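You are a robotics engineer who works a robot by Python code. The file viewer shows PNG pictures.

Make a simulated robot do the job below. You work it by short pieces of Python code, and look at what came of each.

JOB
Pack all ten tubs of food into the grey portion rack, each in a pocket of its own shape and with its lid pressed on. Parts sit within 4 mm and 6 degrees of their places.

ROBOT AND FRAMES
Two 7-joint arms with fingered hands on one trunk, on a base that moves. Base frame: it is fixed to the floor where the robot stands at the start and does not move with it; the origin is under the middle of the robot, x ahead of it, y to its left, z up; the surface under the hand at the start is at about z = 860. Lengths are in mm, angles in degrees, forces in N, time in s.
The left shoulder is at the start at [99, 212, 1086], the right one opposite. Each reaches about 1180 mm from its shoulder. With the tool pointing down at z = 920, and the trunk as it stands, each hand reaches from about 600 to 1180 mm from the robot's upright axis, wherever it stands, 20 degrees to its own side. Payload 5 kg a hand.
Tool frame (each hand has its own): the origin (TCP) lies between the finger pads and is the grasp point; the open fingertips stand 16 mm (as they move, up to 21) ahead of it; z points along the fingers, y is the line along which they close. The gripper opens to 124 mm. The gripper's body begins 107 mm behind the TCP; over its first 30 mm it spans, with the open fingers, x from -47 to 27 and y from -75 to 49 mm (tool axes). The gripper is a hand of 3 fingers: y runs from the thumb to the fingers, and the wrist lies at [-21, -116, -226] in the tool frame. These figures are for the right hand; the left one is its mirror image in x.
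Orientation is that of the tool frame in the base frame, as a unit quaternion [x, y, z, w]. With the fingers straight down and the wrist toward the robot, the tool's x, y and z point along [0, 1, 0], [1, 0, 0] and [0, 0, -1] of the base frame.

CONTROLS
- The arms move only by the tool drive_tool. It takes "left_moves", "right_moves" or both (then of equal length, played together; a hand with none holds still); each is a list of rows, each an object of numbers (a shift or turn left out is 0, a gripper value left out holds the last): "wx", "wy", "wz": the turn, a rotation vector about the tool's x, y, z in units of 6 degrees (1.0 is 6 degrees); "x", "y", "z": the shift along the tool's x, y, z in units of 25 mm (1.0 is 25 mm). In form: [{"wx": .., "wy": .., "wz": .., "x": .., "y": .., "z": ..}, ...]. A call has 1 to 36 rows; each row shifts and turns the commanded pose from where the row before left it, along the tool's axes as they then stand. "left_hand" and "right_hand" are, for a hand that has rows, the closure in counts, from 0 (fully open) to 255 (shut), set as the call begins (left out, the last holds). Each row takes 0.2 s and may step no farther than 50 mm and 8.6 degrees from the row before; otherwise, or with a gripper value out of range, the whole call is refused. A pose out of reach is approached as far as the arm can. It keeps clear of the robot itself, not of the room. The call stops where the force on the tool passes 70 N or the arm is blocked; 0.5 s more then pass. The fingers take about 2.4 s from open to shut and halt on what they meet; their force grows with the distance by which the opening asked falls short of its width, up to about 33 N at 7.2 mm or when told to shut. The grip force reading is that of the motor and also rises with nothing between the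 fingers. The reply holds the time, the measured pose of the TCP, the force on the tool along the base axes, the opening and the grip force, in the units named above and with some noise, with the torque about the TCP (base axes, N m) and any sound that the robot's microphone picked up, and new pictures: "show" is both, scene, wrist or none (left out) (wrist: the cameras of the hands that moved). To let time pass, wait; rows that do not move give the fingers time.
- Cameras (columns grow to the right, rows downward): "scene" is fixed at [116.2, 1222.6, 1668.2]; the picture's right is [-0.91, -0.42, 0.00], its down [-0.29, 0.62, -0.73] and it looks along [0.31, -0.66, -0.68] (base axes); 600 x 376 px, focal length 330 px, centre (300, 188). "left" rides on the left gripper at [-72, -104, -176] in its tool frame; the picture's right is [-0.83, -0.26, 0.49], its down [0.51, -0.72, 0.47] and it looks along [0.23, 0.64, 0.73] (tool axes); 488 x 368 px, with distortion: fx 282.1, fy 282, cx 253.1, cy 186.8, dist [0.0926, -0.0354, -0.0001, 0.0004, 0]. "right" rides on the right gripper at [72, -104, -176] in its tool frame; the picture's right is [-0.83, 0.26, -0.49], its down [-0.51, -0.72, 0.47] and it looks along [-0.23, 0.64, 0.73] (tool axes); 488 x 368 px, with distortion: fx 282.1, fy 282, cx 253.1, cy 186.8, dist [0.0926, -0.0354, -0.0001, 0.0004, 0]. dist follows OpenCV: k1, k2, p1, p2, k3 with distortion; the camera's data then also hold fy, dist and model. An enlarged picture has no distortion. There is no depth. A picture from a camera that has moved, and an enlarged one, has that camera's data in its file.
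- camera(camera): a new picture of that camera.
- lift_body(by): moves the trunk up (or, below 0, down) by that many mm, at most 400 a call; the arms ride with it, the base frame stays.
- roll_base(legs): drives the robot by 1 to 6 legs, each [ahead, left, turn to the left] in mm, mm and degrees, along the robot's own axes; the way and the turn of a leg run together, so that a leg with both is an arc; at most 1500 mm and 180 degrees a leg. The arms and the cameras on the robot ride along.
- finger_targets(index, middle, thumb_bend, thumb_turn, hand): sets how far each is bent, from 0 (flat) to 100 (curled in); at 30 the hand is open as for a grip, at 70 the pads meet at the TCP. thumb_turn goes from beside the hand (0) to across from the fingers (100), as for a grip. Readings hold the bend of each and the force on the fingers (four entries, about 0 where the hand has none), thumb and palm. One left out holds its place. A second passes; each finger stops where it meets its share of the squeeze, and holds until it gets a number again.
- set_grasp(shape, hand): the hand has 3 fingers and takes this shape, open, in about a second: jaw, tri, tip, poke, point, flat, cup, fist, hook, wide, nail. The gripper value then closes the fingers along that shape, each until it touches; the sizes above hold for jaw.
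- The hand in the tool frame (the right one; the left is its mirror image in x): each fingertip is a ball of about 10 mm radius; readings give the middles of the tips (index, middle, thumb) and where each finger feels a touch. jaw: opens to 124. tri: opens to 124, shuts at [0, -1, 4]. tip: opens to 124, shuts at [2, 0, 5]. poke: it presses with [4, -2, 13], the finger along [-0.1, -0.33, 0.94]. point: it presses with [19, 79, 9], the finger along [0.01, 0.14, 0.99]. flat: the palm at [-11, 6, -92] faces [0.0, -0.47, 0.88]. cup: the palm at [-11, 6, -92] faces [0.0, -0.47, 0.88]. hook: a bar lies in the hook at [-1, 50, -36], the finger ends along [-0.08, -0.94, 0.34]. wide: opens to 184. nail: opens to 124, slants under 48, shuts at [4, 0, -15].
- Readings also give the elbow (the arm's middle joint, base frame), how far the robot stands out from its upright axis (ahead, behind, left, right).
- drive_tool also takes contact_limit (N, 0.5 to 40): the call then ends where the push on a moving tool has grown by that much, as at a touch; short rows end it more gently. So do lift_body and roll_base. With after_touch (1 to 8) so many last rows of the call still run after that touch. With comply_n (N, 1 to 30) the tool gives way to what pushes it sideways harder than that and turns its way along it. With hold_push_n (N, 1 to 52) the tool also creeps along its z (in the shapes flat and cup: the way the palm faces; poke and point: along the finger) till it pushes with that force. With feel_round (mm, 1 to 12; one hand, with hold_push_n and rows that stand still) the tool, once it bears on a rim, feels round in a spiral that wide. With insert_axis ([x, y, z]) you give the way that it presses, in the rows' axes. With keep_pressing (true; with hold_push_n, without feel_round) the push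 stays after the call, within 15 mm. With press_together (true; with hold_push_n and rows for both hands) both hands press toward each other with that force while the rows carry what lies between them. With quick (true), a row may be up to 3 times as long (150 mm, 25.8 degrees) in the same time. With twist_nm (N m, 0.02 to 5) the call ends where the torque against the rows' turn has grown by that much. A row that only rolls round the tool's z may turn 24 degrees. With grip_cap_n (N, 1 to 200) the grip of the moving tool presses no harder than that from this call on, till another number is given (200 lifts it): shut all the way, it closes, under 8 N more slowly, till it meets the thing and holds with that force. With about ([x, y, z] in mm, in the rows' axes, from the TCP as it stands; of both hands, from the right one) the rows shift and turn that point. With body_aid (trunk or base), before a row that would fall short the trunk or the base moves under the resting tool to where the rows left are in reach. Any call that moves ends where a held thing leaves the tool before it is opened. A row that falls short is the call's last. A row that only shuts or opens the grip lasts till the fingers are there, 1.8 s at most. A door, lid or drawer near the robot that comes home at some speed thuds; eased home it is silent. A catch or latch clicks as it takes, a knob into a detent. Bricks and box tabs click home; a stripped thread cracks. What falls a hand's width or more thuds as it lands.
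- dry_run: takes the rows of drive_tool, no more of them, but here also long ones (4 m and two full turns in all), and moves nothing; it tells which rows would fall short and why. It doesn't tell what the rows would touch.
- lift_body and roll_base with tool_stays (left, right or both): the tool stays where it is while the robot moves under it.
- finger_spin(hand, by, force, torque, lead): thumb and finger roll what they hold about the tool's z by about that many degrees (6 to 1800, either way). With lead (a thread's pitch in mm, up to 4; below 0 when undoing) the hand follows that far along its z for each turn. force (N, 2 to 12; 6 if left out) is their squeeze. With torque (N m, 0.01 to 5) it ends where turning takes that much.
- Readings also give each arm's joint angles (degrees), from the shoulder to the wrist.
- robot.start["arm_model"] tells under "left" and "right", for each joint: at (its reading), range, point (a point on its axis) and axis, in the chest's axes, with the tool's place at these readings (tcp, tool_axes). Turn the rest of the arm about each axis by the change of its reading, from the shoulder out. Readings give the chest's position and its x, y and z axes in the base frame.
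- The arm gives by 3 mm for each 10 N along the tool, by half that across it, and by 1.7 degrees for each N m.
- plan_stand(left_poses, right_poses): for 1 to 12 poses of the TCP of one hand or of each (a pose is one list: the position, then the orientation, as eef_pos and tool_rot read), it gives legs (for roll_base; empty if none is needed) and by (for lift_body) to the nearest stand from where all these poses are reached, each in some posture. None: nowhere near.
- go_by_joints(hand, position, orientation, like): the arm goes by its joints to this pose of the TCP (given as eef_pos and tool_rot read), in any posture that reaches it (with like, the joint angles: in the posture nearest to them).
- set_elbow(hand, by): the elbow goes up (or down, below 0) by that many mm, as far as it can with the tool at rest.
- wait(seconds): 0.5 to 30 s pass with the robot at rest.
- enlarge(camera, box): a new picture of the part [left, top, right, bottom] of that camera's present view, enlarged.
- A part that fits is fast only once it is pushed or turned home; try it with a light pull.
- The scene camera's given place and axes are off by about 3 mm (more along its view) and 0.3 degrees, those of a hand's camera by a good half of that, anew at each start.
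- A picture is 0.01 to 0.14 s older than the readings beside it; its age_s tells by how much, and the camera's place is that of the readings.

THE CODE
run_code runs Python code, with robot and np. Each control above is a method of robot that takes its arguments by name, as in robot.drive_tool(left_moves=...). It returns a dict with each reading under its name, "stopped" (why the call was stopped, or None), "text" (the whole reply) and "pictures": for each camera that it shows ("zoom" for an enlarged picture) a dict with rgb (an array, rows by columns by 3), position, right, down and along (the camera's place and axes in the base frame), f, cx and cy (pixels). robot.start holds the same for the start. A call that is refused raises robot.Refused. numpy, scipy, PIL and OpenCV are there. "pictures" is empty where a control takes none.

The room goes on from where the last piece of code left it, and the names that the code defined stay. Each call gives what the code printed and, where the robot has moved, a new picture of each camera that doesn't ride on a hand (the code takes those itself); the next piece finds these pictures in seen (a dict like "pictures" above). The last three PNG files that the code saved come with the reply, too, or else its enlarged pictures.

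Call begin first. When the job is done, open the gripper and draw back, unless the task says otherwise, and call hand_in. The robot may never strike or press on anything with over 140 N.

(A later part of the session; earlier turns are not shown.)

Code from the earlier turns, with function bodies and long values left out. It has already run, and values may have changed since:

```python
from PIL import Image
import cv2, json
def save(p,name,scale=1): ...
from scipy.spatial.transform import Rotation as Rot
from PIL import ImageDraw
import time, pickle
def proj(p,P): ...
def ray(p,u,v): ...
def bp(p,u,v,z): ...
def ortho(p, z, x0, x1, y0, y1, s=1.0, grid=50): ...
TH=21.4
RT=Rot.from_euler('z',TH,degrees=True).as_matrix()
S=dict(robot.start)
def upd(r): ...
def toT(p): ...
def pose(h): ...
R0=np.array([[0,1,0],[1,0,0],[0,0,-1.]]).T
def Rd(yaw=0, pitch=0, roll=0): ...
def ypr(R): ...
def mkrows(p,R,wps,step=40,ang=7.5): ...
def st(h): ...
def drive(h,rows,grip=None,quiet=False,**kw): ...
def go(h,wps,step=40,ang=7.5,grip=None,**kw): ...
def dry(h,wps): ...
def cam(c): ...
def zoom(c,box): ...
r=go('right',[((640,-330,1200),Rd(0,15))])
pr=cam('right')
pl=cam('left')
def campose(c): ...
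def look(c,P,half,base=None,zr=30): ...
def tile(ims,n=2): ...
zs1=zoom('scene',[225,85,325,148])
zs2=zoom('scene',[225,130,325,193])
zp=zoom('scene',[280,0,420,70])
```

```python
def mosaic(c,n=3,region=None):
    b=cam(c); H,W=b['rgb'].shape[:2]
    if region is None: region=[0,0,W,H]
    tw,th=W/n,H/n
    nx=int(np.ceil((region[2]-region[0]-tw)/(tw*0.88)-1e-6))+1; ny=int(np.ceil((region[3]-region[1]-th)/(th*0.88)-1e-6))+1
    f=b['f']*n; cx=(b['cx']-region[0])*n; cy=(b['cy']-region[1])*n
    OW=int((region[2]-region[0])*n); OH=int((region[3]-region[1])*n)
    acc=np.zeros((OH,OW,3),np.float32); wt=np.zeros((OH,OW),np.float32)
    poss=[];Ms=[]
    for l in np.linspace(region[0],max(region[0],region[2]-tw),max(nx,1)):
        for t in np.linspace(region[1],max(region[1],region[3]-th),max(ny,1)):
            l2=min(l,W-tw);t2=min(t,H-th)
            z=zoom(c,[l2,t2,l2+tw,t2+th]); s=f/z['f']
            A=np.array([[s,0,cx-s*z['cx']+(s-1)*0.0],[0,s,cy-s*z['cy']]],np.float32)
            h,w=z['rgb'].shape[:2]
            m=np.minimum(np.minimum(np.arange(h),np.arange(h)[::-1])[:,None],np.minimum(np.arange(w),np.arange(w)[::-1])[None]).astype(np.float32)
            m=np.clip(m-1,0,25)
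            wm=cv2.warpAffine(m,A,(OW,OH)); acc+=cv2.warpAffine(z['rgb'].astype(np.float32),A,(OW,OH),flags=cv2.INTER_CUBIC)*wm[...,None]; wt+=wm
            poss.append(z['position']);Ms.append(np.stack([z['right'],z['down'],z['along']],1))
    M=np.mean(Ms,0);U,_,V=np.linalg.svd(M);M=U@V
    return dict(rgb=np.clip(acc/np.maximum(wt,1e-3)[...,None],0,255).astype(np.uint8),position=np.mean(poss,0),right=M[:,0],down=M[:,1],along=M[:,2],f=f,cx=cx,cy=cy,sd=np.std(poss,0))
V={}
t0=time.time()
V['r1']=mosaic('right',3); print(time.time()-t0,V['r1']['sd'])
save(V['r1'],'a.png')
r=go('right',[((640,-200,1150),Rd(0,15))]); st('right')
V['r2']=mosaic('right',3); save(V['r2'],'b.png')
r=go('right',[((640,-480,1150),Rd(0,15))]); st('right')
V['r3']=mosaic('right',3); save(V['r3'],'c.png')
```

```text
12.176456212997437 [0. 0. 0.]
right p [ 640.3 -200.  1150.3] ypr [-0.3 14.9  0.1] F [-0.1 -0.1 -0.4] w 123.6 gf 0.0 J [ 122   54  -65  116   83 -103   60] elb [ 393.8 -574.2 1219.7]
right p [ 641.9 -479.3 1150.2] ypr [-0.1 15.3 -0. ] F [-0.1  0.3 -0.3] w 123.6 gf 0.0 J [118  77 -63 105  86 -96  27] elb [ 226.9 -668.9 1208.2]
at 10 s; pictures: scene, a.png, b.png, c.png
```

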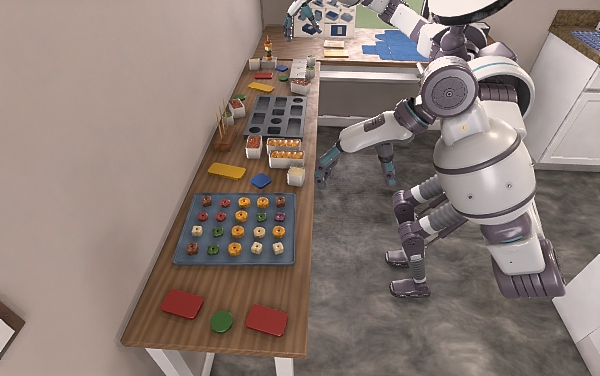

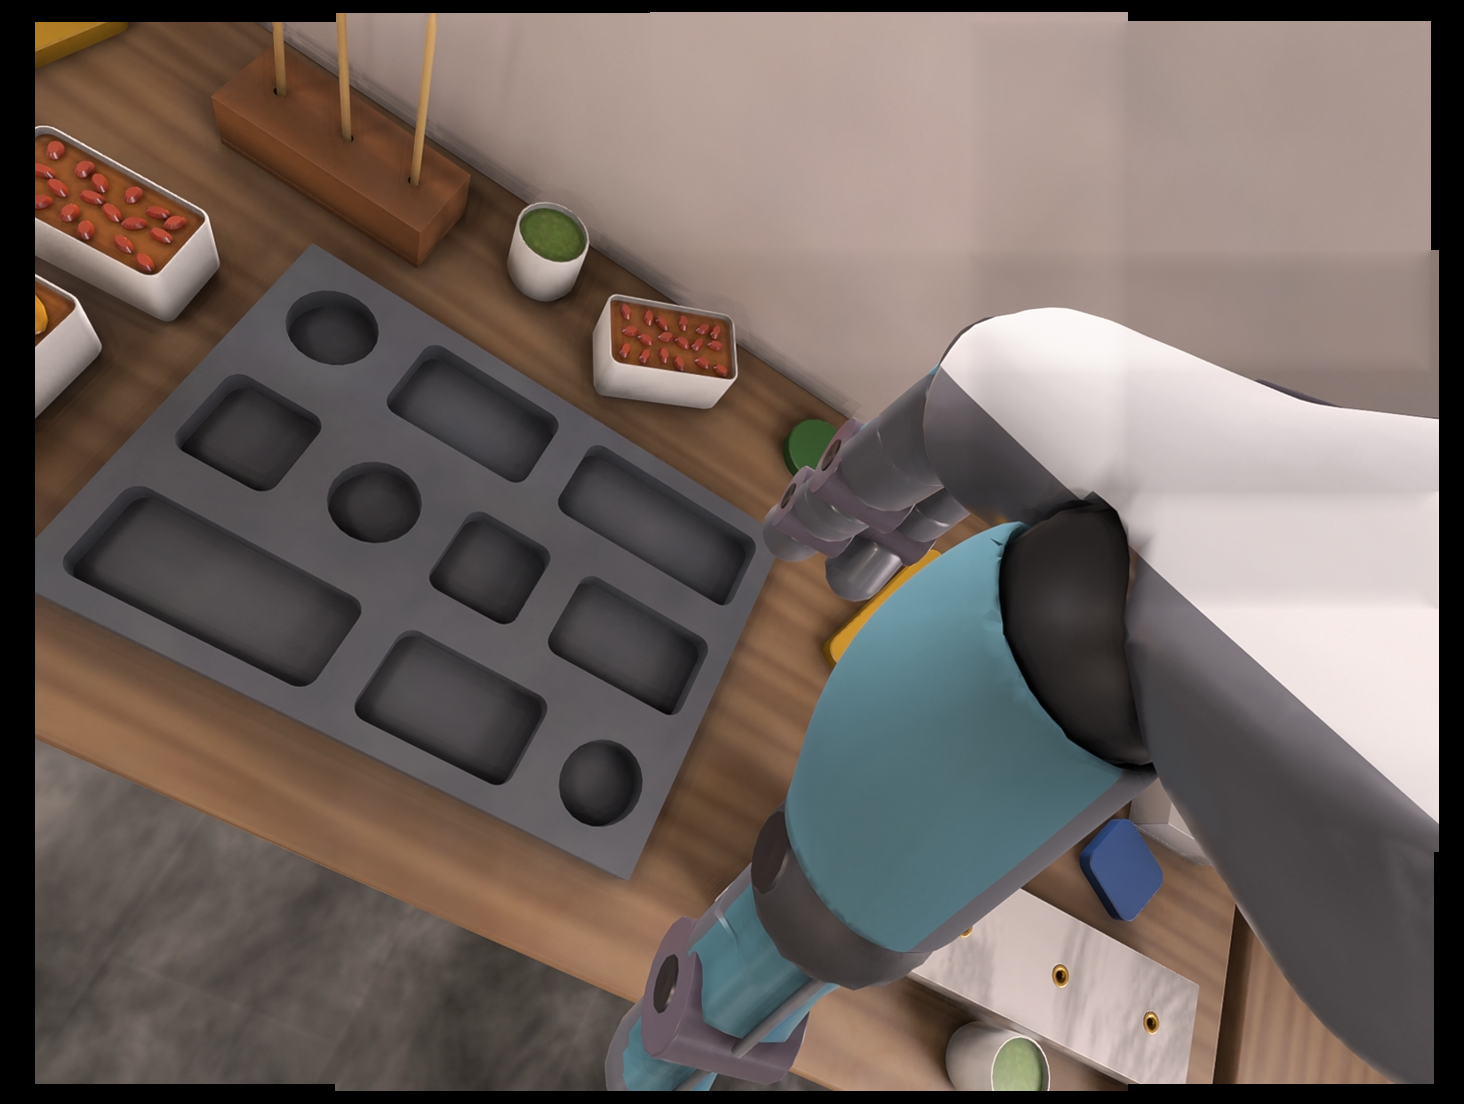

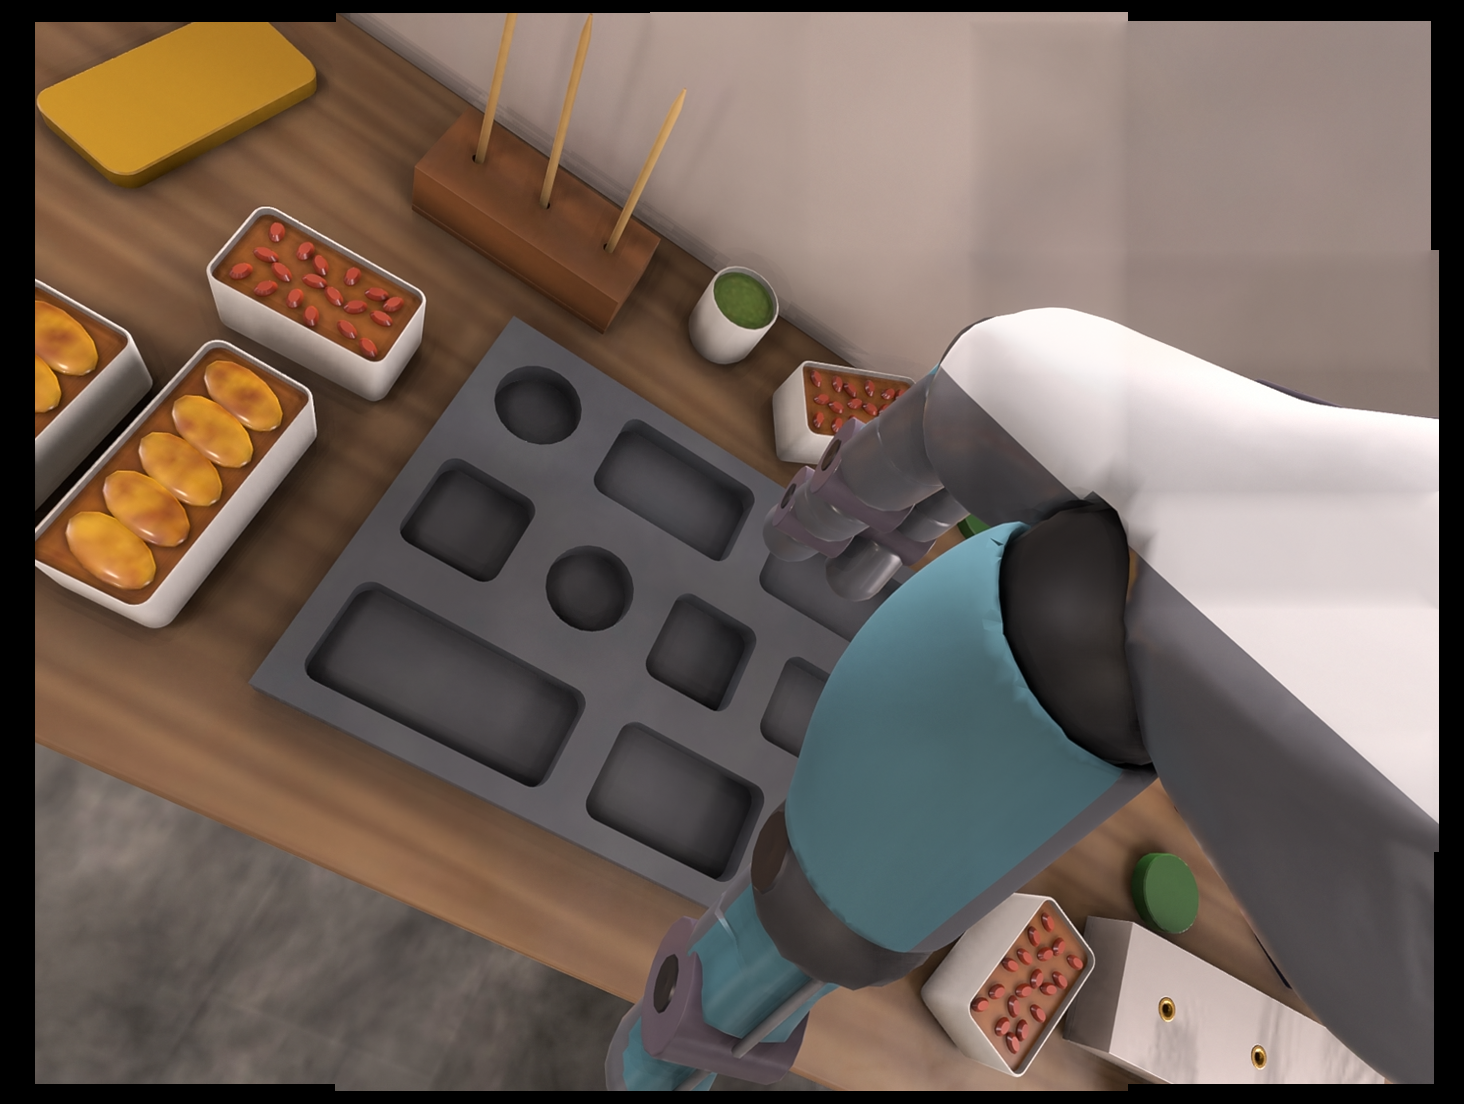

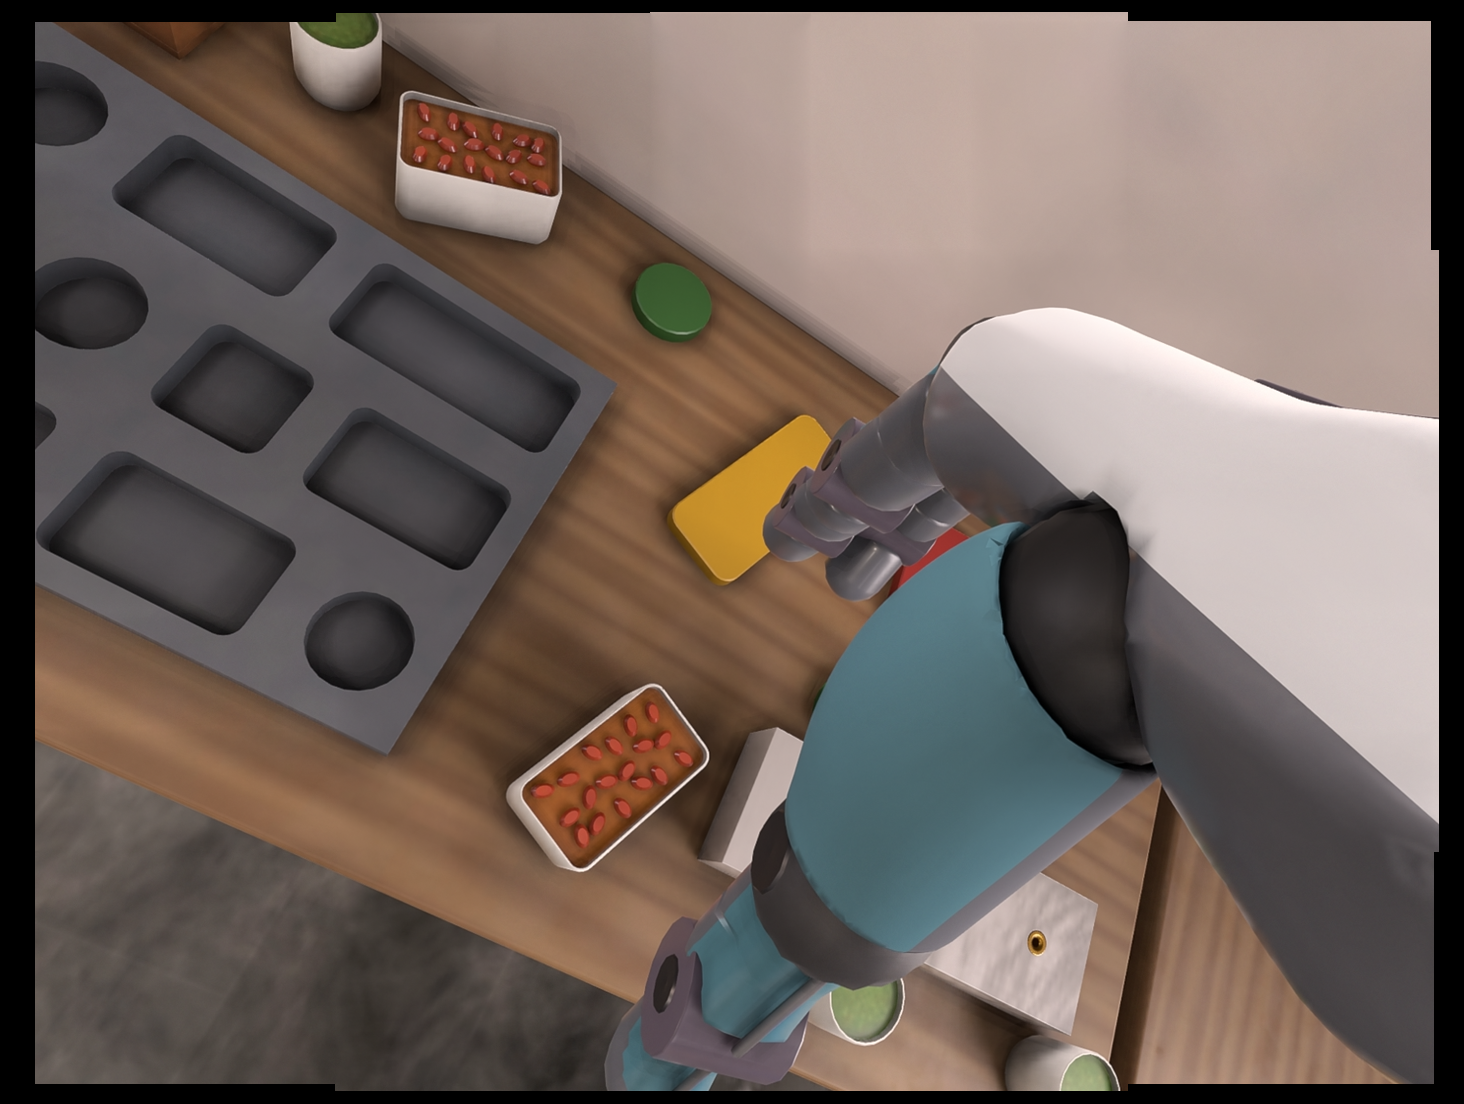

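```python
from scipy.optimize import least_squares
from scipy import ndimage as ndi
def rr_outline(L,W,r,ds=2.0):
    # L along local x, W along local y
    r=min(r,L/2,W/2); a=L/2-r;b=W/2-r; P=[];N=[]
    for k,(sx,sy) in enumerate([(1,1),(-1,1),(-1,-1),(1,-1)]):
        n=max(2,int(r*np.pi/2/ds))
        for t in (k+(np.arange(n)+.5)/n)*np.pi/2:
            P.append([sx*a+r*np.cos(t),sy*b+r*np.sin(t)]);N.append([np.cos(t),np.sin(t)])
        ln=2*a if k%2==0 else 2*b; n=int(ln/ds)
        for s in (np.arange(n)+.5)/max(n,1):
            if k==0: P.append([a-2*a*s,W/2]);N.append([0,1])
            if k==1: P.append([-L/2,b-2*b*s]);N.append([-1,0])
            if k==2: P.append([-a+2*a*s,-W/2]);N.append([0,-1])
            if k==3: P.append([L/2,-b+2*b*s]);N.append([1,0])
    return np.array(P),np.array(N)
def rot2(a):
    a=np.radians(a); return np.array([[np.cos(a),-np.sin(a)],[np.sin(a),np.cos(a)]])
def rr_sdf(xy,o):
    q=(xy-[o['x'],o['y']])@rot2(o['a']); W=o['W']; L=o['W'] if o.get('round') or o.get('sq') else o['L']
    r=W/2 if o.get('round') else o['r']
    d=np.abs(q)-[L/2-r,W/2-r]
    return np.linalg.norm(np.maximum(d,0),axis=1)+np.minimum(d.max(1),0)-r
def o_pts(o,ds=2.0):
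    W=o['W']; L=o['W'] if o.get('round') or o.get('sq') else o['L']; r=W/2 if o.get('round') else o['r']
    P,N=rr_outline(L,W,r,ds); Rm=rot2(o['a'])
    return P@Rm.T+[o['x'],o['y']],N@Rm.T
def rays(p,uv):
    x=(uv[:,0]-p['cx'])/p['f'];y=(uv[:,1]-p['cy'])/p['f']
    return x[:,None]*p['right']+y[:,None]*p['down']+p['along']
def bpz(p,uv,z):
    d=rays(p,uv); return p['position']+d*((z-p['position'][2])/d[:,2])[:,None]
def feat(p,kind):
    key='_f'+kind
    if key not in p:
        im=p['rgb'].astype(np.float32)+4; R_,G_,B_=im[...,0],im[...,1],im[...,2]; s=R_+G_+B_
        f={'lum':lambda:np.log(s),'white':lambda:np.log(im.min(2))*0.5+1.5*im.min(2)/im.max(2),
           'green':lambda:4*(G_-R_)/s,'blue':lambda:3*(B_-R_)/s,'red':lambda:4*(R_-1.6*G_+0.6*B_)/s,'yellow':lambda:5*(G_-B_)/s}[kind]()
        f=ndi.gaussian_filter(f,0.7); f[ndi.binary_dilation(p['rgb'].sum(2)==0,iterations=4)]=np.nan
        p[key]=f
    return p[key]
def find_edges(p,P,N,Z,sign,kind,rng,thr=0.04,ds=0.15):
    t=np.arange(-rng,rng+1e-6,ds)
    Q=np.concatenate([P[:,None]+t[None,:,None]*N[:,None],np.repeat(Z[:,None,None],len(t),1)],2)
    uv=np.nan_to_num(proj(p,Q),nan=-100)
    I=ndi.map_coordinates(feat(p,kind),[uv[...,1]-.5,uv[...,0]-.5],order=1,cval=np.nan)
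    g=np.gradient(ndi.gaussian_filter1d(I,0.3/ds,axis=1),ds,axis=1)*sign[:,None]
    ok=~np.isnan(g).any(1); g=np.nan_to_num(g)
    k=g.argmax(1); gm=g.max(1); ok&=(gm>thr)&(k>0)&(k<len(t)-1)
    if 'mask' in p:
        ok&=~(ndi.map_coordinates(p['mask'].astype(np.float32),[uv[...,1]-.5,uv[...,0]-.5],order=0,cval=1)>0).any(1)
    return uv[np.arange(len(P)),k],ok
def collect(o,p,rng):
    P,N=o_pts(o); m=o['mode']
    toc=p['position'][:2]-P; face=(toc*N).sum(1)/(p['position'][2]-o['z'])
    n=len(P); off=np.zeros(n); dz=np.zeros(n); sign=np.ones(n); kind='lum'; use=np.ones(n,bool); thr=0.04
    if m=='tub':
        near=face>0.03; kind='white'; off[near]=-o.get('t',1.2); sign=np.where(near,1.,-1.); thr=0.08
    if m=='lid':
        near=face>0; kind=o['col']; dz[near]=-o['h']; sign=-sign; thr=0.05
        off[~near]=-np.clip(-face[~near],0,1)*o.get('ch',0.5)
    uv,ok=find_edges(p,P+off[:,None]*N,N,o['z']+dz,sign,kind,rng,thr)
    ok&=use
    return dict(p=p,uv=uv[ok],off=off[ok],dz=dz[ok],n=n)
def resid(o,c,p=None):
    p=p or c['p']
    dz=c['dz'] if o['mode']!='lid' else np.where(c['dz']<0,-o['h'],0)
    return rr_sdf(bpz(p,c['uv'],o['z']+dz)[:,:2],o)-c['off']
def fit(o,views,free='x y a',rngs=(6,3,1.5),verbose=True):
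    o=dict(o); free=[k for k in free.split() if not(o.get('round') and k in('a','L','r')) and not(o.get('sq') and k=='L')]
    for rng in rngs:
        C=[collect(o,p,rng) for p in views]
        def f(x):
            q=dict(o);q.update(zip(free,x)); return np.concatenate([resid(q,c) for c in C])
        s=least_squares(f,[o[k] for k in free],loss='cauchy',f_scale=max(0.3,rng/5))
        o.update(zip(free,[float(v) for v in s.x]))
    res=s.fun; o['_C']=C
    if verbose: print(o.get('name',''),' '.join(f"{k}={o[k]:.1f}" for k in('x','y','z','a','L','W','r','h') if k in o),'| inl',[f"{int((np.abs(resid(o,c))<0.7).sum())}/{c['n']}" for c in C],'med %.2f'%np.median(np.abs(res)))
    return o
def draw(p,objs,scale=1,crop=None,pts=True):
    im=Image.fromarray(p['rgb'].astype(np.uint8)); 
    l,t=0,0
    if crop is not None:
        uv=np.concatenate([proj(p,np.c_[o_pts(o)[0],np.full(len(o_pts(o)[0]),o['z'])]) for o in objs])
        l,t=np.floor(np.nanmin(uv,0)-crop).astype(int); r_,b_=np.ceil(np.nanmax(uv,0)+crop).astype(int)
        im=im.crop((l,t,r_,b_))
        if scale is None: scale=min(600/im.width,450/im.height)
    im=im.resize((int(im.width*scale),int(im.height*scale)),Image.LANCZOS); d=ImageDraw.Draw(im)
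    for o in objs:
        P,N=o_pts(o,2.5)
        for z,col in [(o['z'],(0,255,255))]+([(o['z']-o['h'],(255,0,255))] if 'h' in o else []):
            uv=(proj(p,np.c_[P,np.full(len(P),z)])-[l,t])*scale
            for u,v in uv:
                if np.isfinite(u): d.ellipse([u-1.2,v-1.2,u+0.2,v+0.2],fill=col)
    return im
def PK(n,x,y,k):
    d=dict(name=n,x=x,y=y,z=885.,a=90.,W=55.,r=8.,mode='pocket',kind=k)
    if k=='R': d.update(round=True,W=49.)
    if k=='S': d.update(sq=True)
    if k=='M': d['L']=93.
    if k=='L': d['L']=131.
    return d
pk=[PK('A1',822,-88,'R'),PK('A2',821,-182,'M'),PK('A3',821,-317,'L'),PK('B1',740,-91,'S'),PK('B2',740,-165,'R'),PK('B3',740,-240,'S'),PK('B4',740,-336,'M'),PK('C1',658,-128,'L'),PK('C2',658,-263,'M'),PK('C3',658,-358,'R')]
for o in pk: o['z']=890.
pk=[fit(o,[V['r1']],'x y a L W r') for o in pk]
def slide(o,p,z):
    c=p['position']; s=(z-c[2])/(o['z']-c[2]); q=dict(o)
    q.update(x=c[0]+(o['x']-c[0])*s,y=c[1]+(o['y']-c[1])*s,z=z,W=o['W']*s)
    if 'L' in o:q['L']=o['L']*s
    return q
print()
pk=[fit(slide(o,V['r1'],885.),[V['r1'],V['r2'],V['r3']],'x y z a L W r',rngs=(6,4,2,1.5)) for o in pk]
draw(V['r2'],pk).save('a.png'); draw(zs1,pk,2).save('b.png')
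```

```text
A1 x=820.8 y=-89.3 z=890.0 a=90.0 W=49.4 r=8.0 | inl ['76/76'] med 0.02
A2 x=820.7 y=-183.5 z=890.0 a=89.9 L=93.3 W=55.6 r=9.2 | inl ['138/138'] med 0.00
A3 x=820.5 y=-318.5 z=890.0 a=89.9 L=131.0 W=55.7 r=9.2 | inl ['176/176'] med 0.01
B1 x=739.6 y=-92.1 z=890.0 a=89.9 W=55.7 r=9.3 | inl ['100/100'] med 0.03
B2 x=739.5 y=-166.5 z=890.0 a=90.0 W=49.4 r=8.0 | inl ['76/76'] med 0.00
B3 x=739.3 y=-240.8 z=890.0 a=90.0 W=55.4 r=9.0 | inl ['82/100'] med 0.10
B4 x=739.2 y=-335.0 z=890.0 a=89.9 L=89.1 W=55.6 r=9.1 | inl ['125/134'] med 0.03
C1 x=658.1 y=-129.6 z=890.0 a=89.9 L=131.1 W=55.7 r=9.3 | inl ['176/176'] med 0.00
C2 x=657.9 y=-264.2 z=890.0 a=89.9 L=90.6 W=55.6 r=7.1 | inl ['131/136'] med 0.01
C3 x=657.7 y=-358.9 z=890.0 a=90.0 W=49.3 r=8.0 | inl ['76/76'] med 0.02

A1 x=821.8 y=-89.0 z=888.3 a=90.0 W=49.6 r=8.0 | inl ['76/76', '76/76', '41/76'] med 0.15
A2 x=821.6 y=-183.7 z=888.3 a=89.9 L=93.8 W=55.9 r=9.4 | inl ['138/138', '138/138', '138/138'] med 0.14
A3 x=821.9 y=-318.9 z=887.4 a=89.9 L=131.8 W=56.0 r=9.3 | inl ['176/176', '46/176', '176/176'] med 0.14
B1 x=739.6 y=-92.1 z=890.0 a=89.9 W=55.7 r=9.3 | inl ['100/100', '100/100', '0/100'] med 0.02
B2 x=740.0 y=-166.5 z=888.4 a=90.0 W=49.6 r=8.0 | inl ['76/76', '75/76', '56/76'] med 0.14
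B3 x=739.9 y=-241.3 z=888.5 a=89.9 W=55.8 r=9.2 | inl ['64/100', '100/100', '100/100'] med 0.13
B4 x=739.8 y=-337.7 z=888.2 a=89.9 L=93.6 W=55.9 r=9.4 | inl ['138/138', '54/138', '138/138'] med 0.13
C1 x=658.2 y=-129.6 z=890.0 a=89.9 L=131.2 W=55.7 r=9.2 | inl ['176/176', '175/176', '3/176'] med 0.02
C2 x=658.2 y=-265.0 z=888.6 a=89.9 L=93.6 W=55.8 r=9.1 | inl ['134/138', '138/138', '132/138'] med 0.01
C3 x=658.2 y=-359.4 z=887.1 a=90.0 W=49.7 r=8.0 | inl ['76/76', '0/76', '76/76'] med 0.01
at 10 s; pictures: a.png, b.png
```

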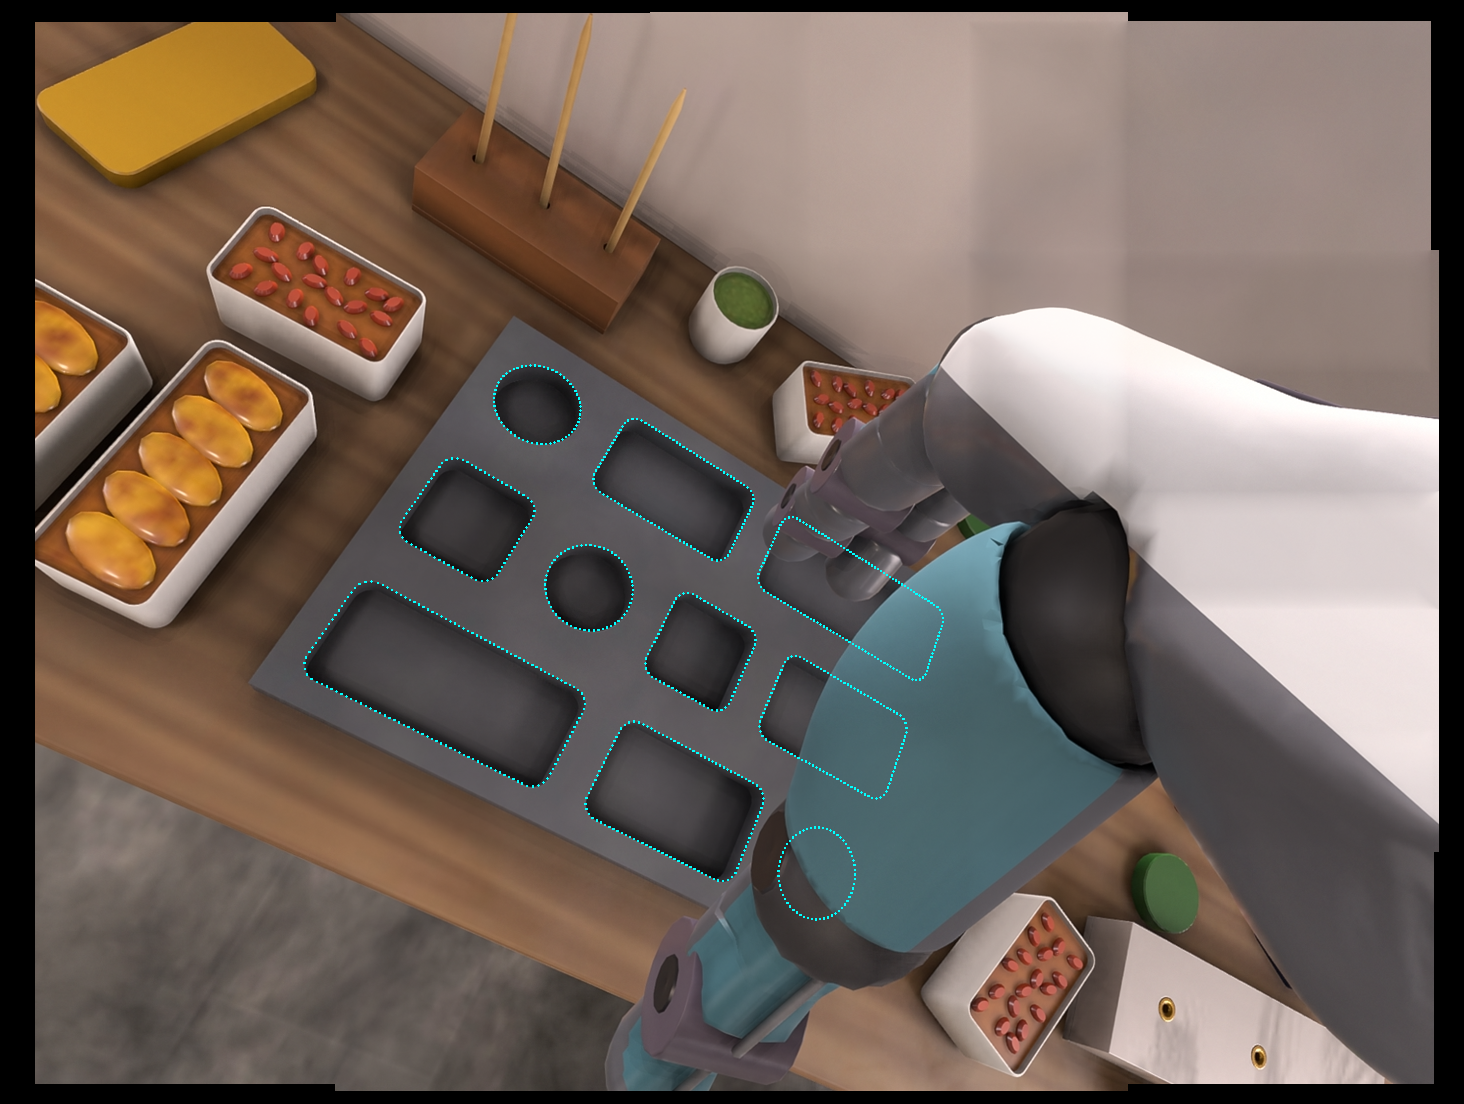

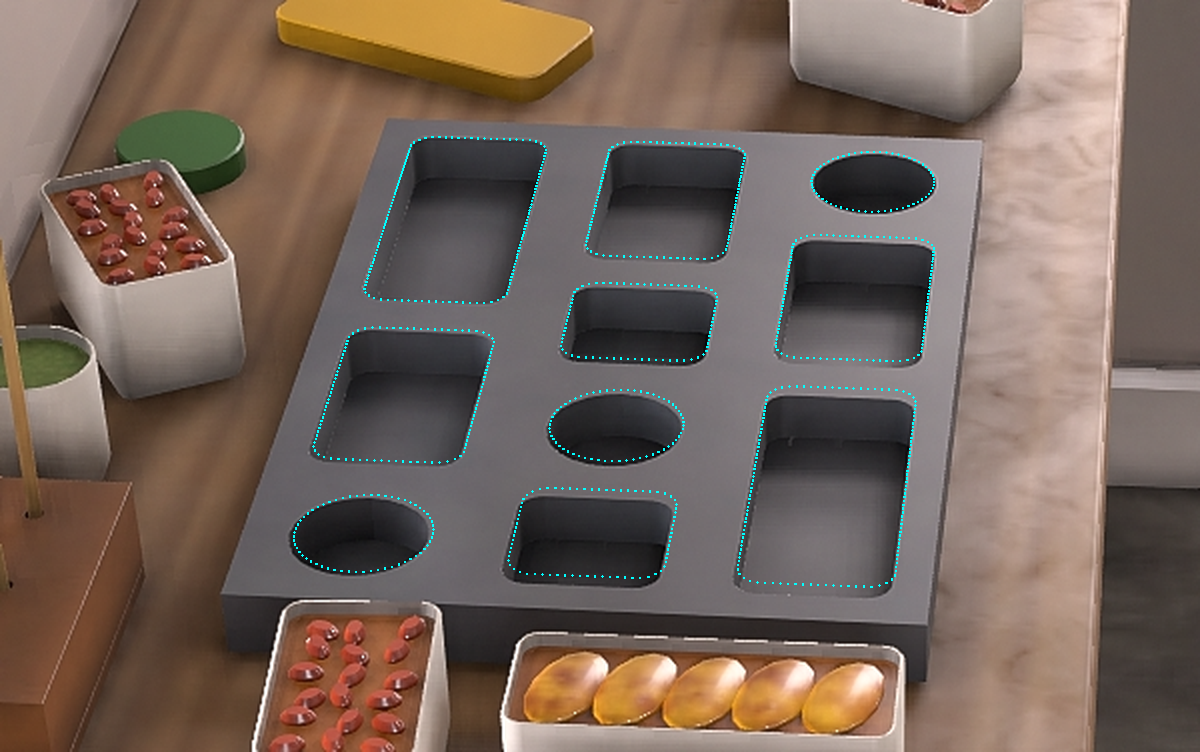

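```python
def mos(h,n=3):
    return mosaic(h,n,[0,0,300,368] if h=='right' else [188,0,488,368])
tests=[((660,-450,1080),Rd(45,10)),((740,-400,1080),Rd(85,10)),((680,-270,1060),Rd(0,0)),((700,-200,1080),Rd(-35,10))]
for i,w in enumerate(tests):
    t=dry('right',[w]); print(t.split('\n')[0])
    if not t.startswith('every'): print(t); continue
    r=go('right',[w]); robot.wait(seconds=0.5); st('right')
    V['r%d'%(4+i)]=mos('right')
tile([draw(V[k],pk,0.6) for k in ['r4','r5','r6','r7'] if k in V]).save('a.png')
```

```text
every row is in reach
right p [ 660.1 -451.3 1080.6] ypr [45.3  9.9 -0.1] F [-0.4 -0.8  1. ] w 123.6 gf 0.1 J [110  77 -63 102 100 -82 -19] elb [ 226.8 -669.7 1187.4]
every row is in reach
right p [ 739.8 -400.5 1079.7] ypr [85.1 10.3  0.1] F [ 0.1 -0.2 -0.2] w 123.6 gf 0.0 J [112  59 -62  84 107 -96 -57] elb [ 354.1 -601.7 1177.2]
every row is in reach
right p [ 679.6 -269.1 1059.3] ypr [-0.4 -0.4  0.2] F [0.6 0.3 0.2] w 123.6 gf 0.1 J [110  66 -67 124  64 -83  56] elb [ 305.9 -633.5 1172.7]
every row is in reach
right p [ 702.4 -198.8 1080.5] ypr [-34.9  10.2  -0.4] F [ 0.6  0.2 -0.2] w 123.6 gf 0.1 J [ 119   49  -73  114   68 -109   92] elb [ 422.  -549.8 1204. ]
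at 20 s; pictures: scene, a.png
```

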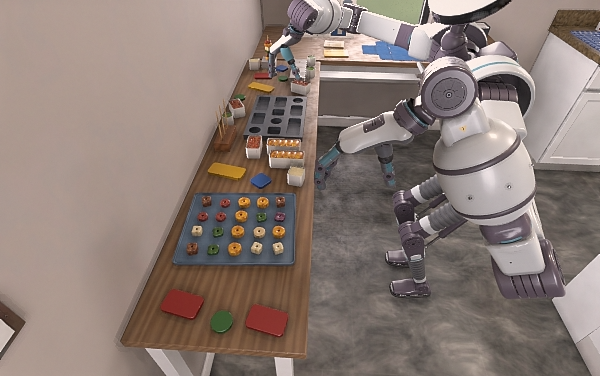

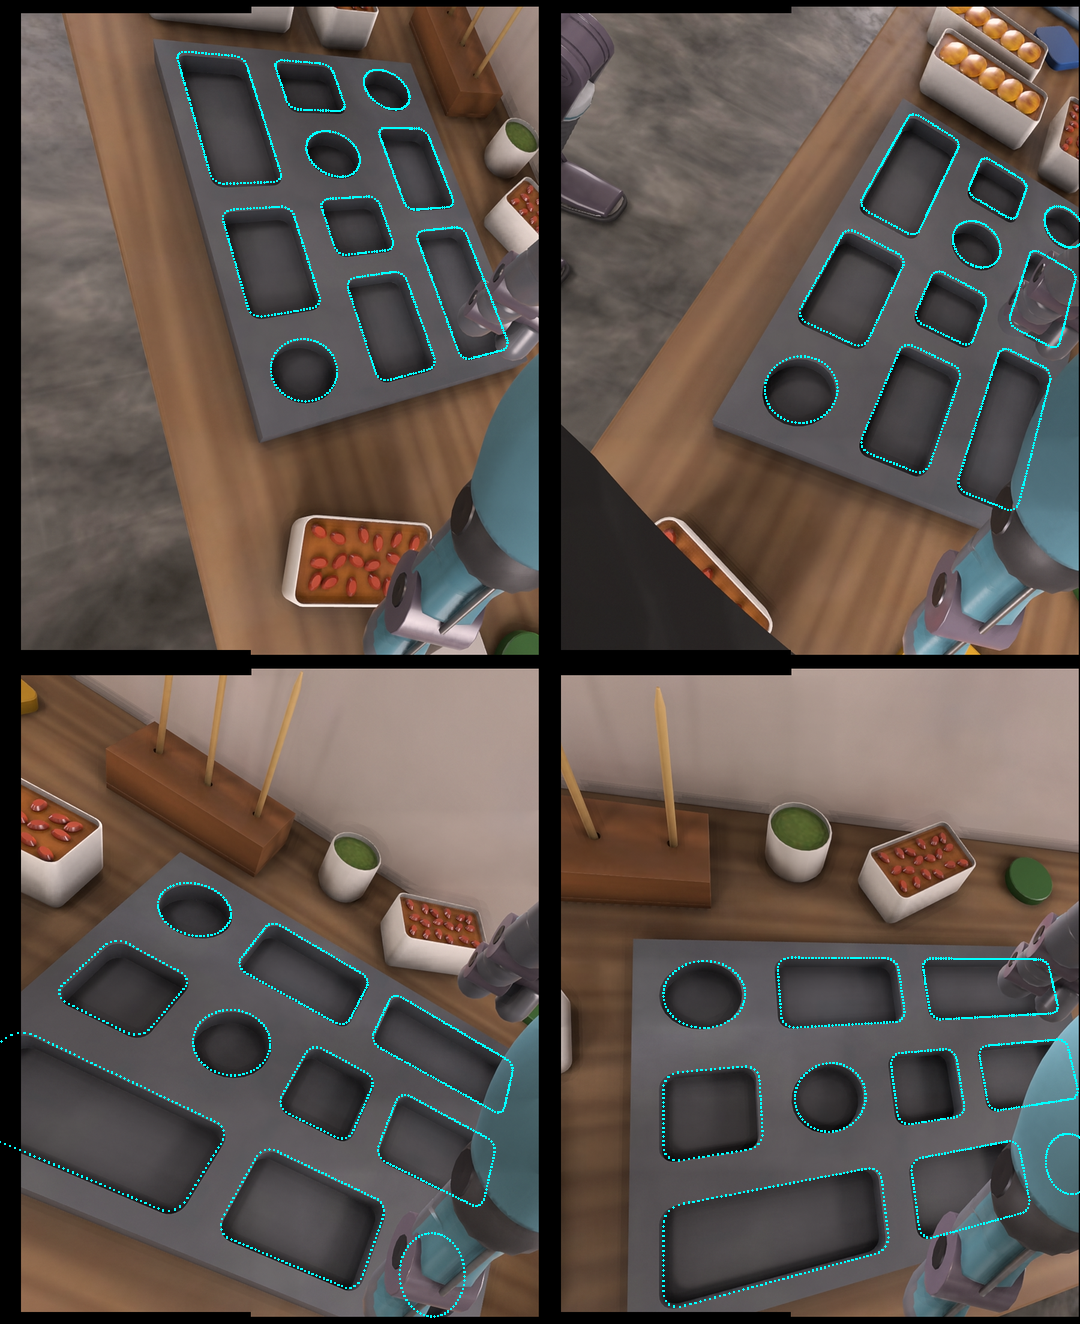

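```python
r=go('right',[((640,-560,1150),Rd(0,15))]); st('right')
V['r8']=mos('right')
tests=[((620,300,1130),Rd(0,15)),((640,150,1100),Rd(0,15)),((660,20,1100),Rd(-45,10)),((740,-40,1110),Rd(-85,10)),((660,-140,1080),Rd(0,5))]
for i,w in enumerate(tests):
    t=dry('left',[w]); print(t.split('\n')[0])
    if not t.startswith('every'): print(t); continue
    r=go('left',[w]); robot.wait(seconds=0.5); st('left')
    V['l%d'%(1+i)]=mos('left')
tile([draw(V[k],pk,0.55) for k in ['l1','l2','l3','l4','l5','r8'] if k in V],3).save('a.png')
```

```text
right p [ 638.9 -562.  1148.6] ypr [ 0.3 14.9  0.3] F [ 0.5 -0.1  0.9] w 123.6 gf 0.0 J [121  81 -67  98  87 -93  17] elb [ 192.7 -678.  1215.4]
every row is in reach
left p [ 622.6  298.6 1129.2] ypr [-0.2 15.2  0.2] F [ 0.4 -0.3  0.6] w 123.3 gf 0.1 J [  2 123  37 118 101 -65  49] elb [ 233.1  604.  1431.6]
every row is in reach
left p [ 640.9  149.4 1099.6] ypr [ 0.4 14.9  0.1] F [ 0.1  0.6 -0.5] w 123.3 gf 0.1 J [-10 138  49 119  98 -62  67] elb [ 334.2  515.8 1465.2]
every row is in reach
left p [ 660.2   22.1 1101.7] ypr [-45.1  10.    0.1] F [0.2 0.1 0.1] w 123.3 gf 0.1 J [-24 144  64 112 104 -53  26] elb [ 416.3  473.4 1421.1]
left hand would fall short: row 1 (row 1: joint 2 at its end (1 is at the shoulder); short by 41.0 mm and 16.0 degrees; another posture of the arm reaches the last pose; with body_aid the robot looks for a place from which the rows are in reach)
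left hand would fall short: row 1 (row 1: joint 2 at its end (1 is at the shoulder); short by 41.0 mm and 16.0 degrees; another posture of the arm reaches the last pose; with body_aid the robot looks for a place from which the rows are in reach)
left fingertips at the last pose, as now bent (base frame): [[727.0, 166.0, 1095.0], [749.0, 176.0, 1094.0], [672.0, 296.0, 1121.0]]
left hand would fall short: row 1 (row 1: joint 2 at its end (1 is at the shoulder); short by 104.0 mm and 29.0 degrees; another posture of the arm reaches the last pose; with body_aid the robot looks for a place from which the rows are in reach)
left hand would fall short: row 1 (row 1: joint 2 at its end (1 is at the shoulder); short by 104.0 mm and 29.0 degrees; another posture of the arm reaches the last pose; with body_aid the robot looks for a place from which the rows are in reach)
left fingertips at the last pose, as now bent (base frame): [[735.0, 127.0, 1071.0], [726.0, 150.0, 1070.0], [599.0, 83.0, 1085.0]]
at 29 s; pictures: scene, a.png
```

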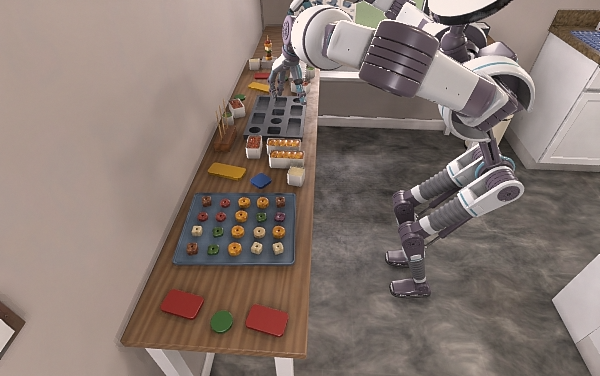

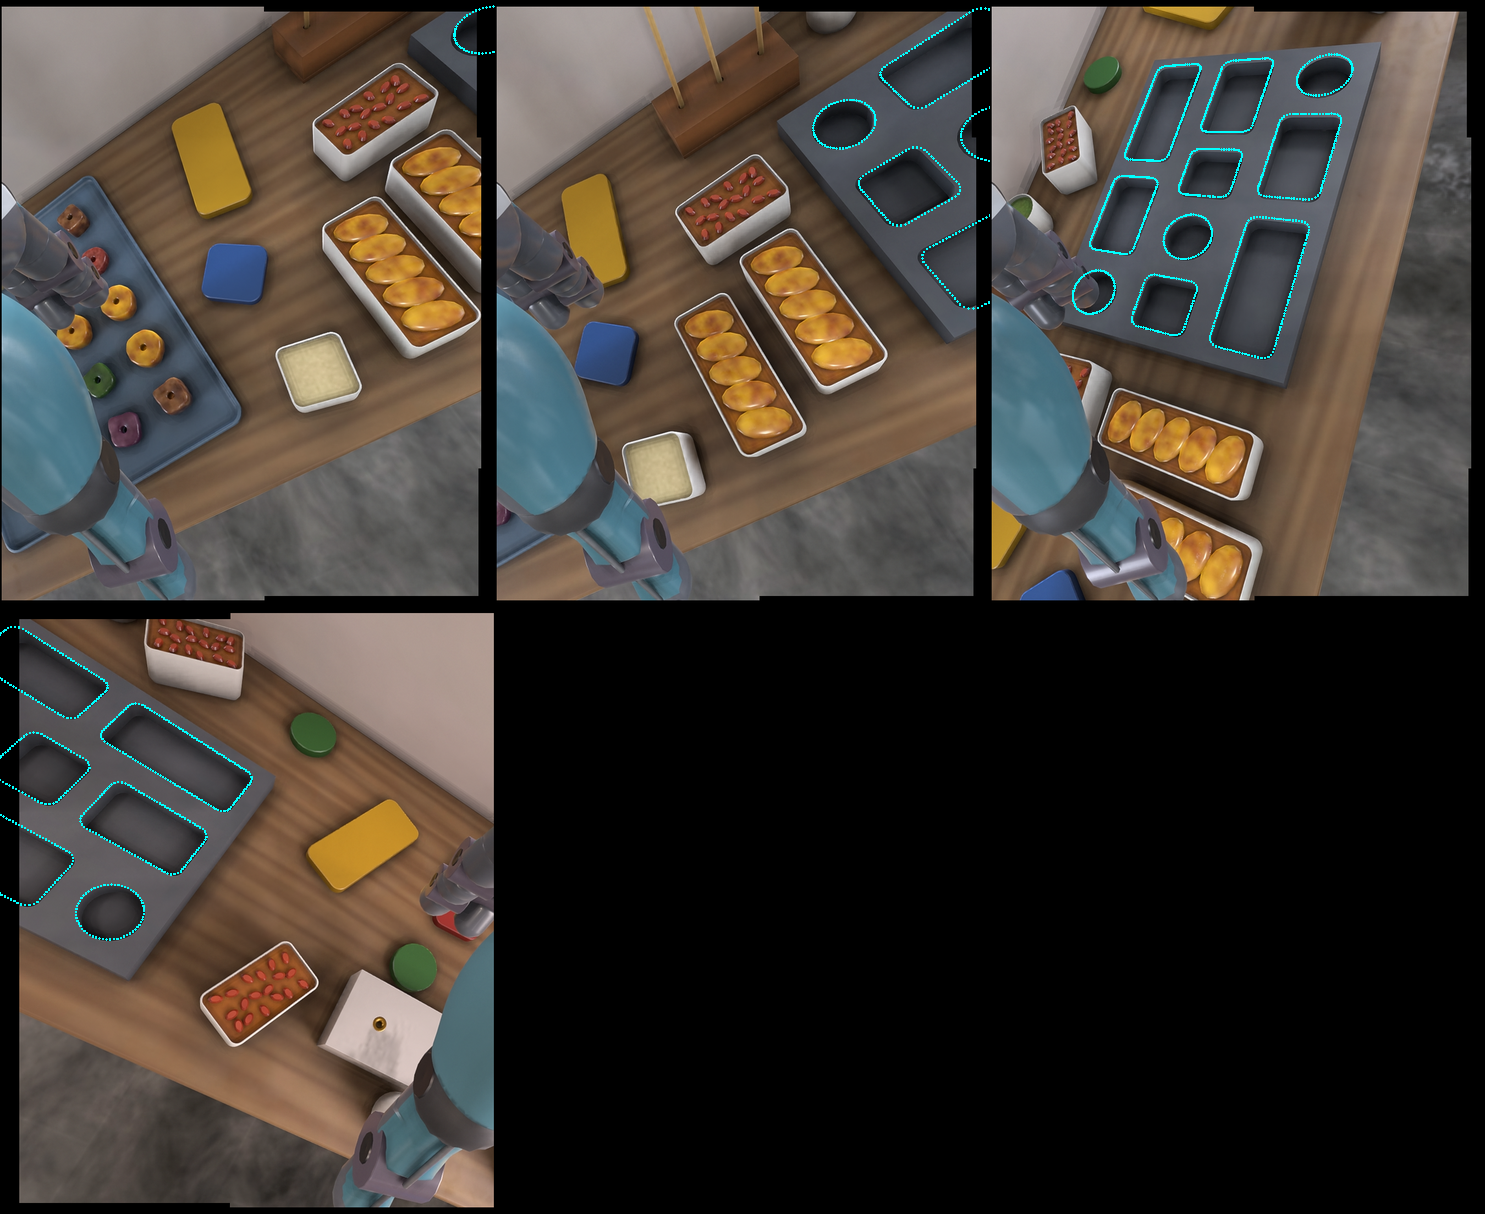

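```python
def corr(p,c):
    M=np.stack([p['right'],p['down'],p['along']],1)
    q=dict(p); q['position']=p['position']+M@c[:3]; M2=M@Rot.from_rotvec(np.radians(c[3:6])).as_matrix()
    q['right'],q['down'],q['along']=M2[:,0],M2[:,1],M2[:,2]; return q
# rack model from single view r1 (relative geometry), scale free
pk1=[fit(slide(o,V['r1'],887.),[V['r1']],'x y a L W r',verbose=False) for o in pk]
for o in pk1: print(o['name'],[round(o.get(k,0),1) for k in 'x y a L W r'.split()])
def rackmodel(x):
    cx,cy,cz,a,pitch,W,Lm,Ll,D,r=x[:10]; vs=x[10:20]; out=[]
    for o,v in zip(pk,vs):
        row={'A':1,'B':0,'C':-1}[o['name'][0]]
        xy=np.array([cx,cy])+rot2(a)@[row*pitch,v]
        q={k:val for k,val in o.items() if k!='_C'}
        q.update(x=xy[0],y=xy[1],z=cz,a=90+a,W=D if o['kind']=='R' else W,r=r)
        if o['kind'] in 'ML': q['L']=Lm if o['kind']=='M' else Ll
        out.append(q)
    return out
x0=np.r_[740,-225,887.5,-0.1,81.8,56,94,132,49.8,9.3,[o['y']+225 for o in pk1]]
names=[k for k in V if k!='l1']
cc={'r':np.zeros(6),'l':np.zeros(6)}
for rng in (4,2,1.2):
    mod=rackmodel(x0)
    C={k:[collect(o,corr(V[k],cc[k[0]]),rng) for o in mod] for k in names}
    def f(x):
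        m=rackmodel(x[:20]); cr={'r':x[20:26],'l':x[26:32]}; out=[]
        for k in names:
            p=corr(V[k],cr[k[0]])
            out+= [resid(o,c,p) for o,c in zip(m,C[k]) if len(c['uv'])>0.4*c['n']]
        pri=np.r_[x[20:23]/1.7,x[23:26]/0.17,x[26:29]/1.7,x[29:32]/0.17]
        return np.r_[np.concatenate(out),np.repeat(pri*0.15,60),(x[1]+225)]
    s=least_squares(f,np.r_[x0,cc['r'],cc['l']],loss='soft_l1',f_scale=0.5)
    x0=s.x[:20]; cc={'r':s.x[20:26],'l':s.x[26:32]}
with np.printoptions(precision=2): print(x0,cc,np.median(np.abs(s.fun)))
mod=rackmodel(x0)
for k in names:
    p=corr(V[k],cc[k[0]]); Cs=[(o,c) for o,c in zip(mod,C[k]) if len(c['uv'])>0.4*c['n']]
    def g(d):
        q=dict(p); q['position']=p['position']+d; return np.concatenate([resid(o,c,q) for o,c in Cs])
    s2=least_squares(g,np.zeros(3),loss='cauchy',f_scale=0.3)
    with np.printoptions(precision=2): print(k,len(Cs),s2.x,np.median(np.abs(s2.fun)))
```

```text
A1 [822.2, -88.3, 90.0, 0, 49.7, 8.0]
A2 [822.1, -183.1, 89.9, 93.9, 56.0, 9.3]
A3 [821.9, -318.8, 89.9, 131.7, 56.0, 9.3]
B1 [740.5, -91.1, 89.9, 0, 56.0, 9.3]
B2 [740.4, -166.0, 90.0, 0, 49.7, 8.0]
B3 [740.2, -240.7, 89.9, 0, 55.8, 9.1]
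B4 [740.1, -335.5, 89.9, 89.7, 55.9, 9.2]
C1 [658.6, -128.8, 89.9, 131.9, 56.0, 9.3]
C2 [658.4, -264.3, 89.9, 91.1, 55.9, 7.1]
C3 [658.2, -359.5, 90.0, 0, 49.6, 8.0]
[ 741.17 -225.    884.34   -0.14   81.91   56.01   93.97  131.88   49.64    9.36  135.47   40.94  -94.84  132.59   57.85  -17.   -113.7    94.7   -40.92
 -135.52] {'r': array([-0.96, -1.38,  2.26, -0.19,  0.12, -0.05]), 'l': array([-0.05,  0.56, -1.82,  0.08, -0.14,  0.02])} 0.25718978421542715
r1 10 [ 0.04 -0.17 -0.02] 0.10140709601755837
r2 7 [ 0.04  0.36 -0.64] 0.057764618779806653
r3 8 [-0.34 -0.36  0.43] 0.08779636449373118
r4 10 [-0.26 -0.5   0.22] 0.1423798971352035
r5 9 [0.45 0.25 0.32] 0.10543417268883104
r6 9 [ 0.13  0.67 -0.54] 0.08672364624558782
r7 9 [ 0.58 -1.05 -0.28] 0.08237356622331227
r8 5 [ 0.07  0.43 -0.13] 0.11041873147614645
l2 3 [-1.15 -0.67 -0.31] 0.0959837238885708
l3 10 [ 0.22 -0.23 -0.3 ] 0.09931630994079033
at 29 s; pictures: none, as the robot has not moved
```

```python
CC={'right':cc['r'].copy(),'left':cc['l'].copy(),'scene':np.zeros(6)}
V0=dict(V)
V={k:corr(v,cc[k[0]]) for k,v in V0.items()}
def cam(c): return corr(toT(robot.camera(camera=c)['pictures'][c]),CC[c])
def zoom(c,box): return corr(toT(robot.enlarge(camera=c,box=[int(round(b)) for b in box])['pictures']['zoom']),CC[c])
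PKT={o['name']:o for o in mod}
for o in mod: print(o['name'],round(o['x'],1),round(o['y'],1))
ortho(V['l2'],915,540,950,-60,330,2.2,50).save('a.png')
ortho(V['l1'],870,540,980,-60,400,2.0,50).save('b.png')
ortho(V['r3'],915,540,1020,-600,-100,2.0,50).save('c.png')
```

```text
A1 823.4 -89.7
A2 823.2 -184.3
A3 822.8 -320.0
B1 741.5 -92.4
B2 741.3 -167.1
B3 741.1 -242.0
B4 740.9 -338.7
C1 659.5 -130.1
C2 659.2 -265.7
C3 658.9 -360.3
at 29 s; pictures: a.png, b.png, c.png
```

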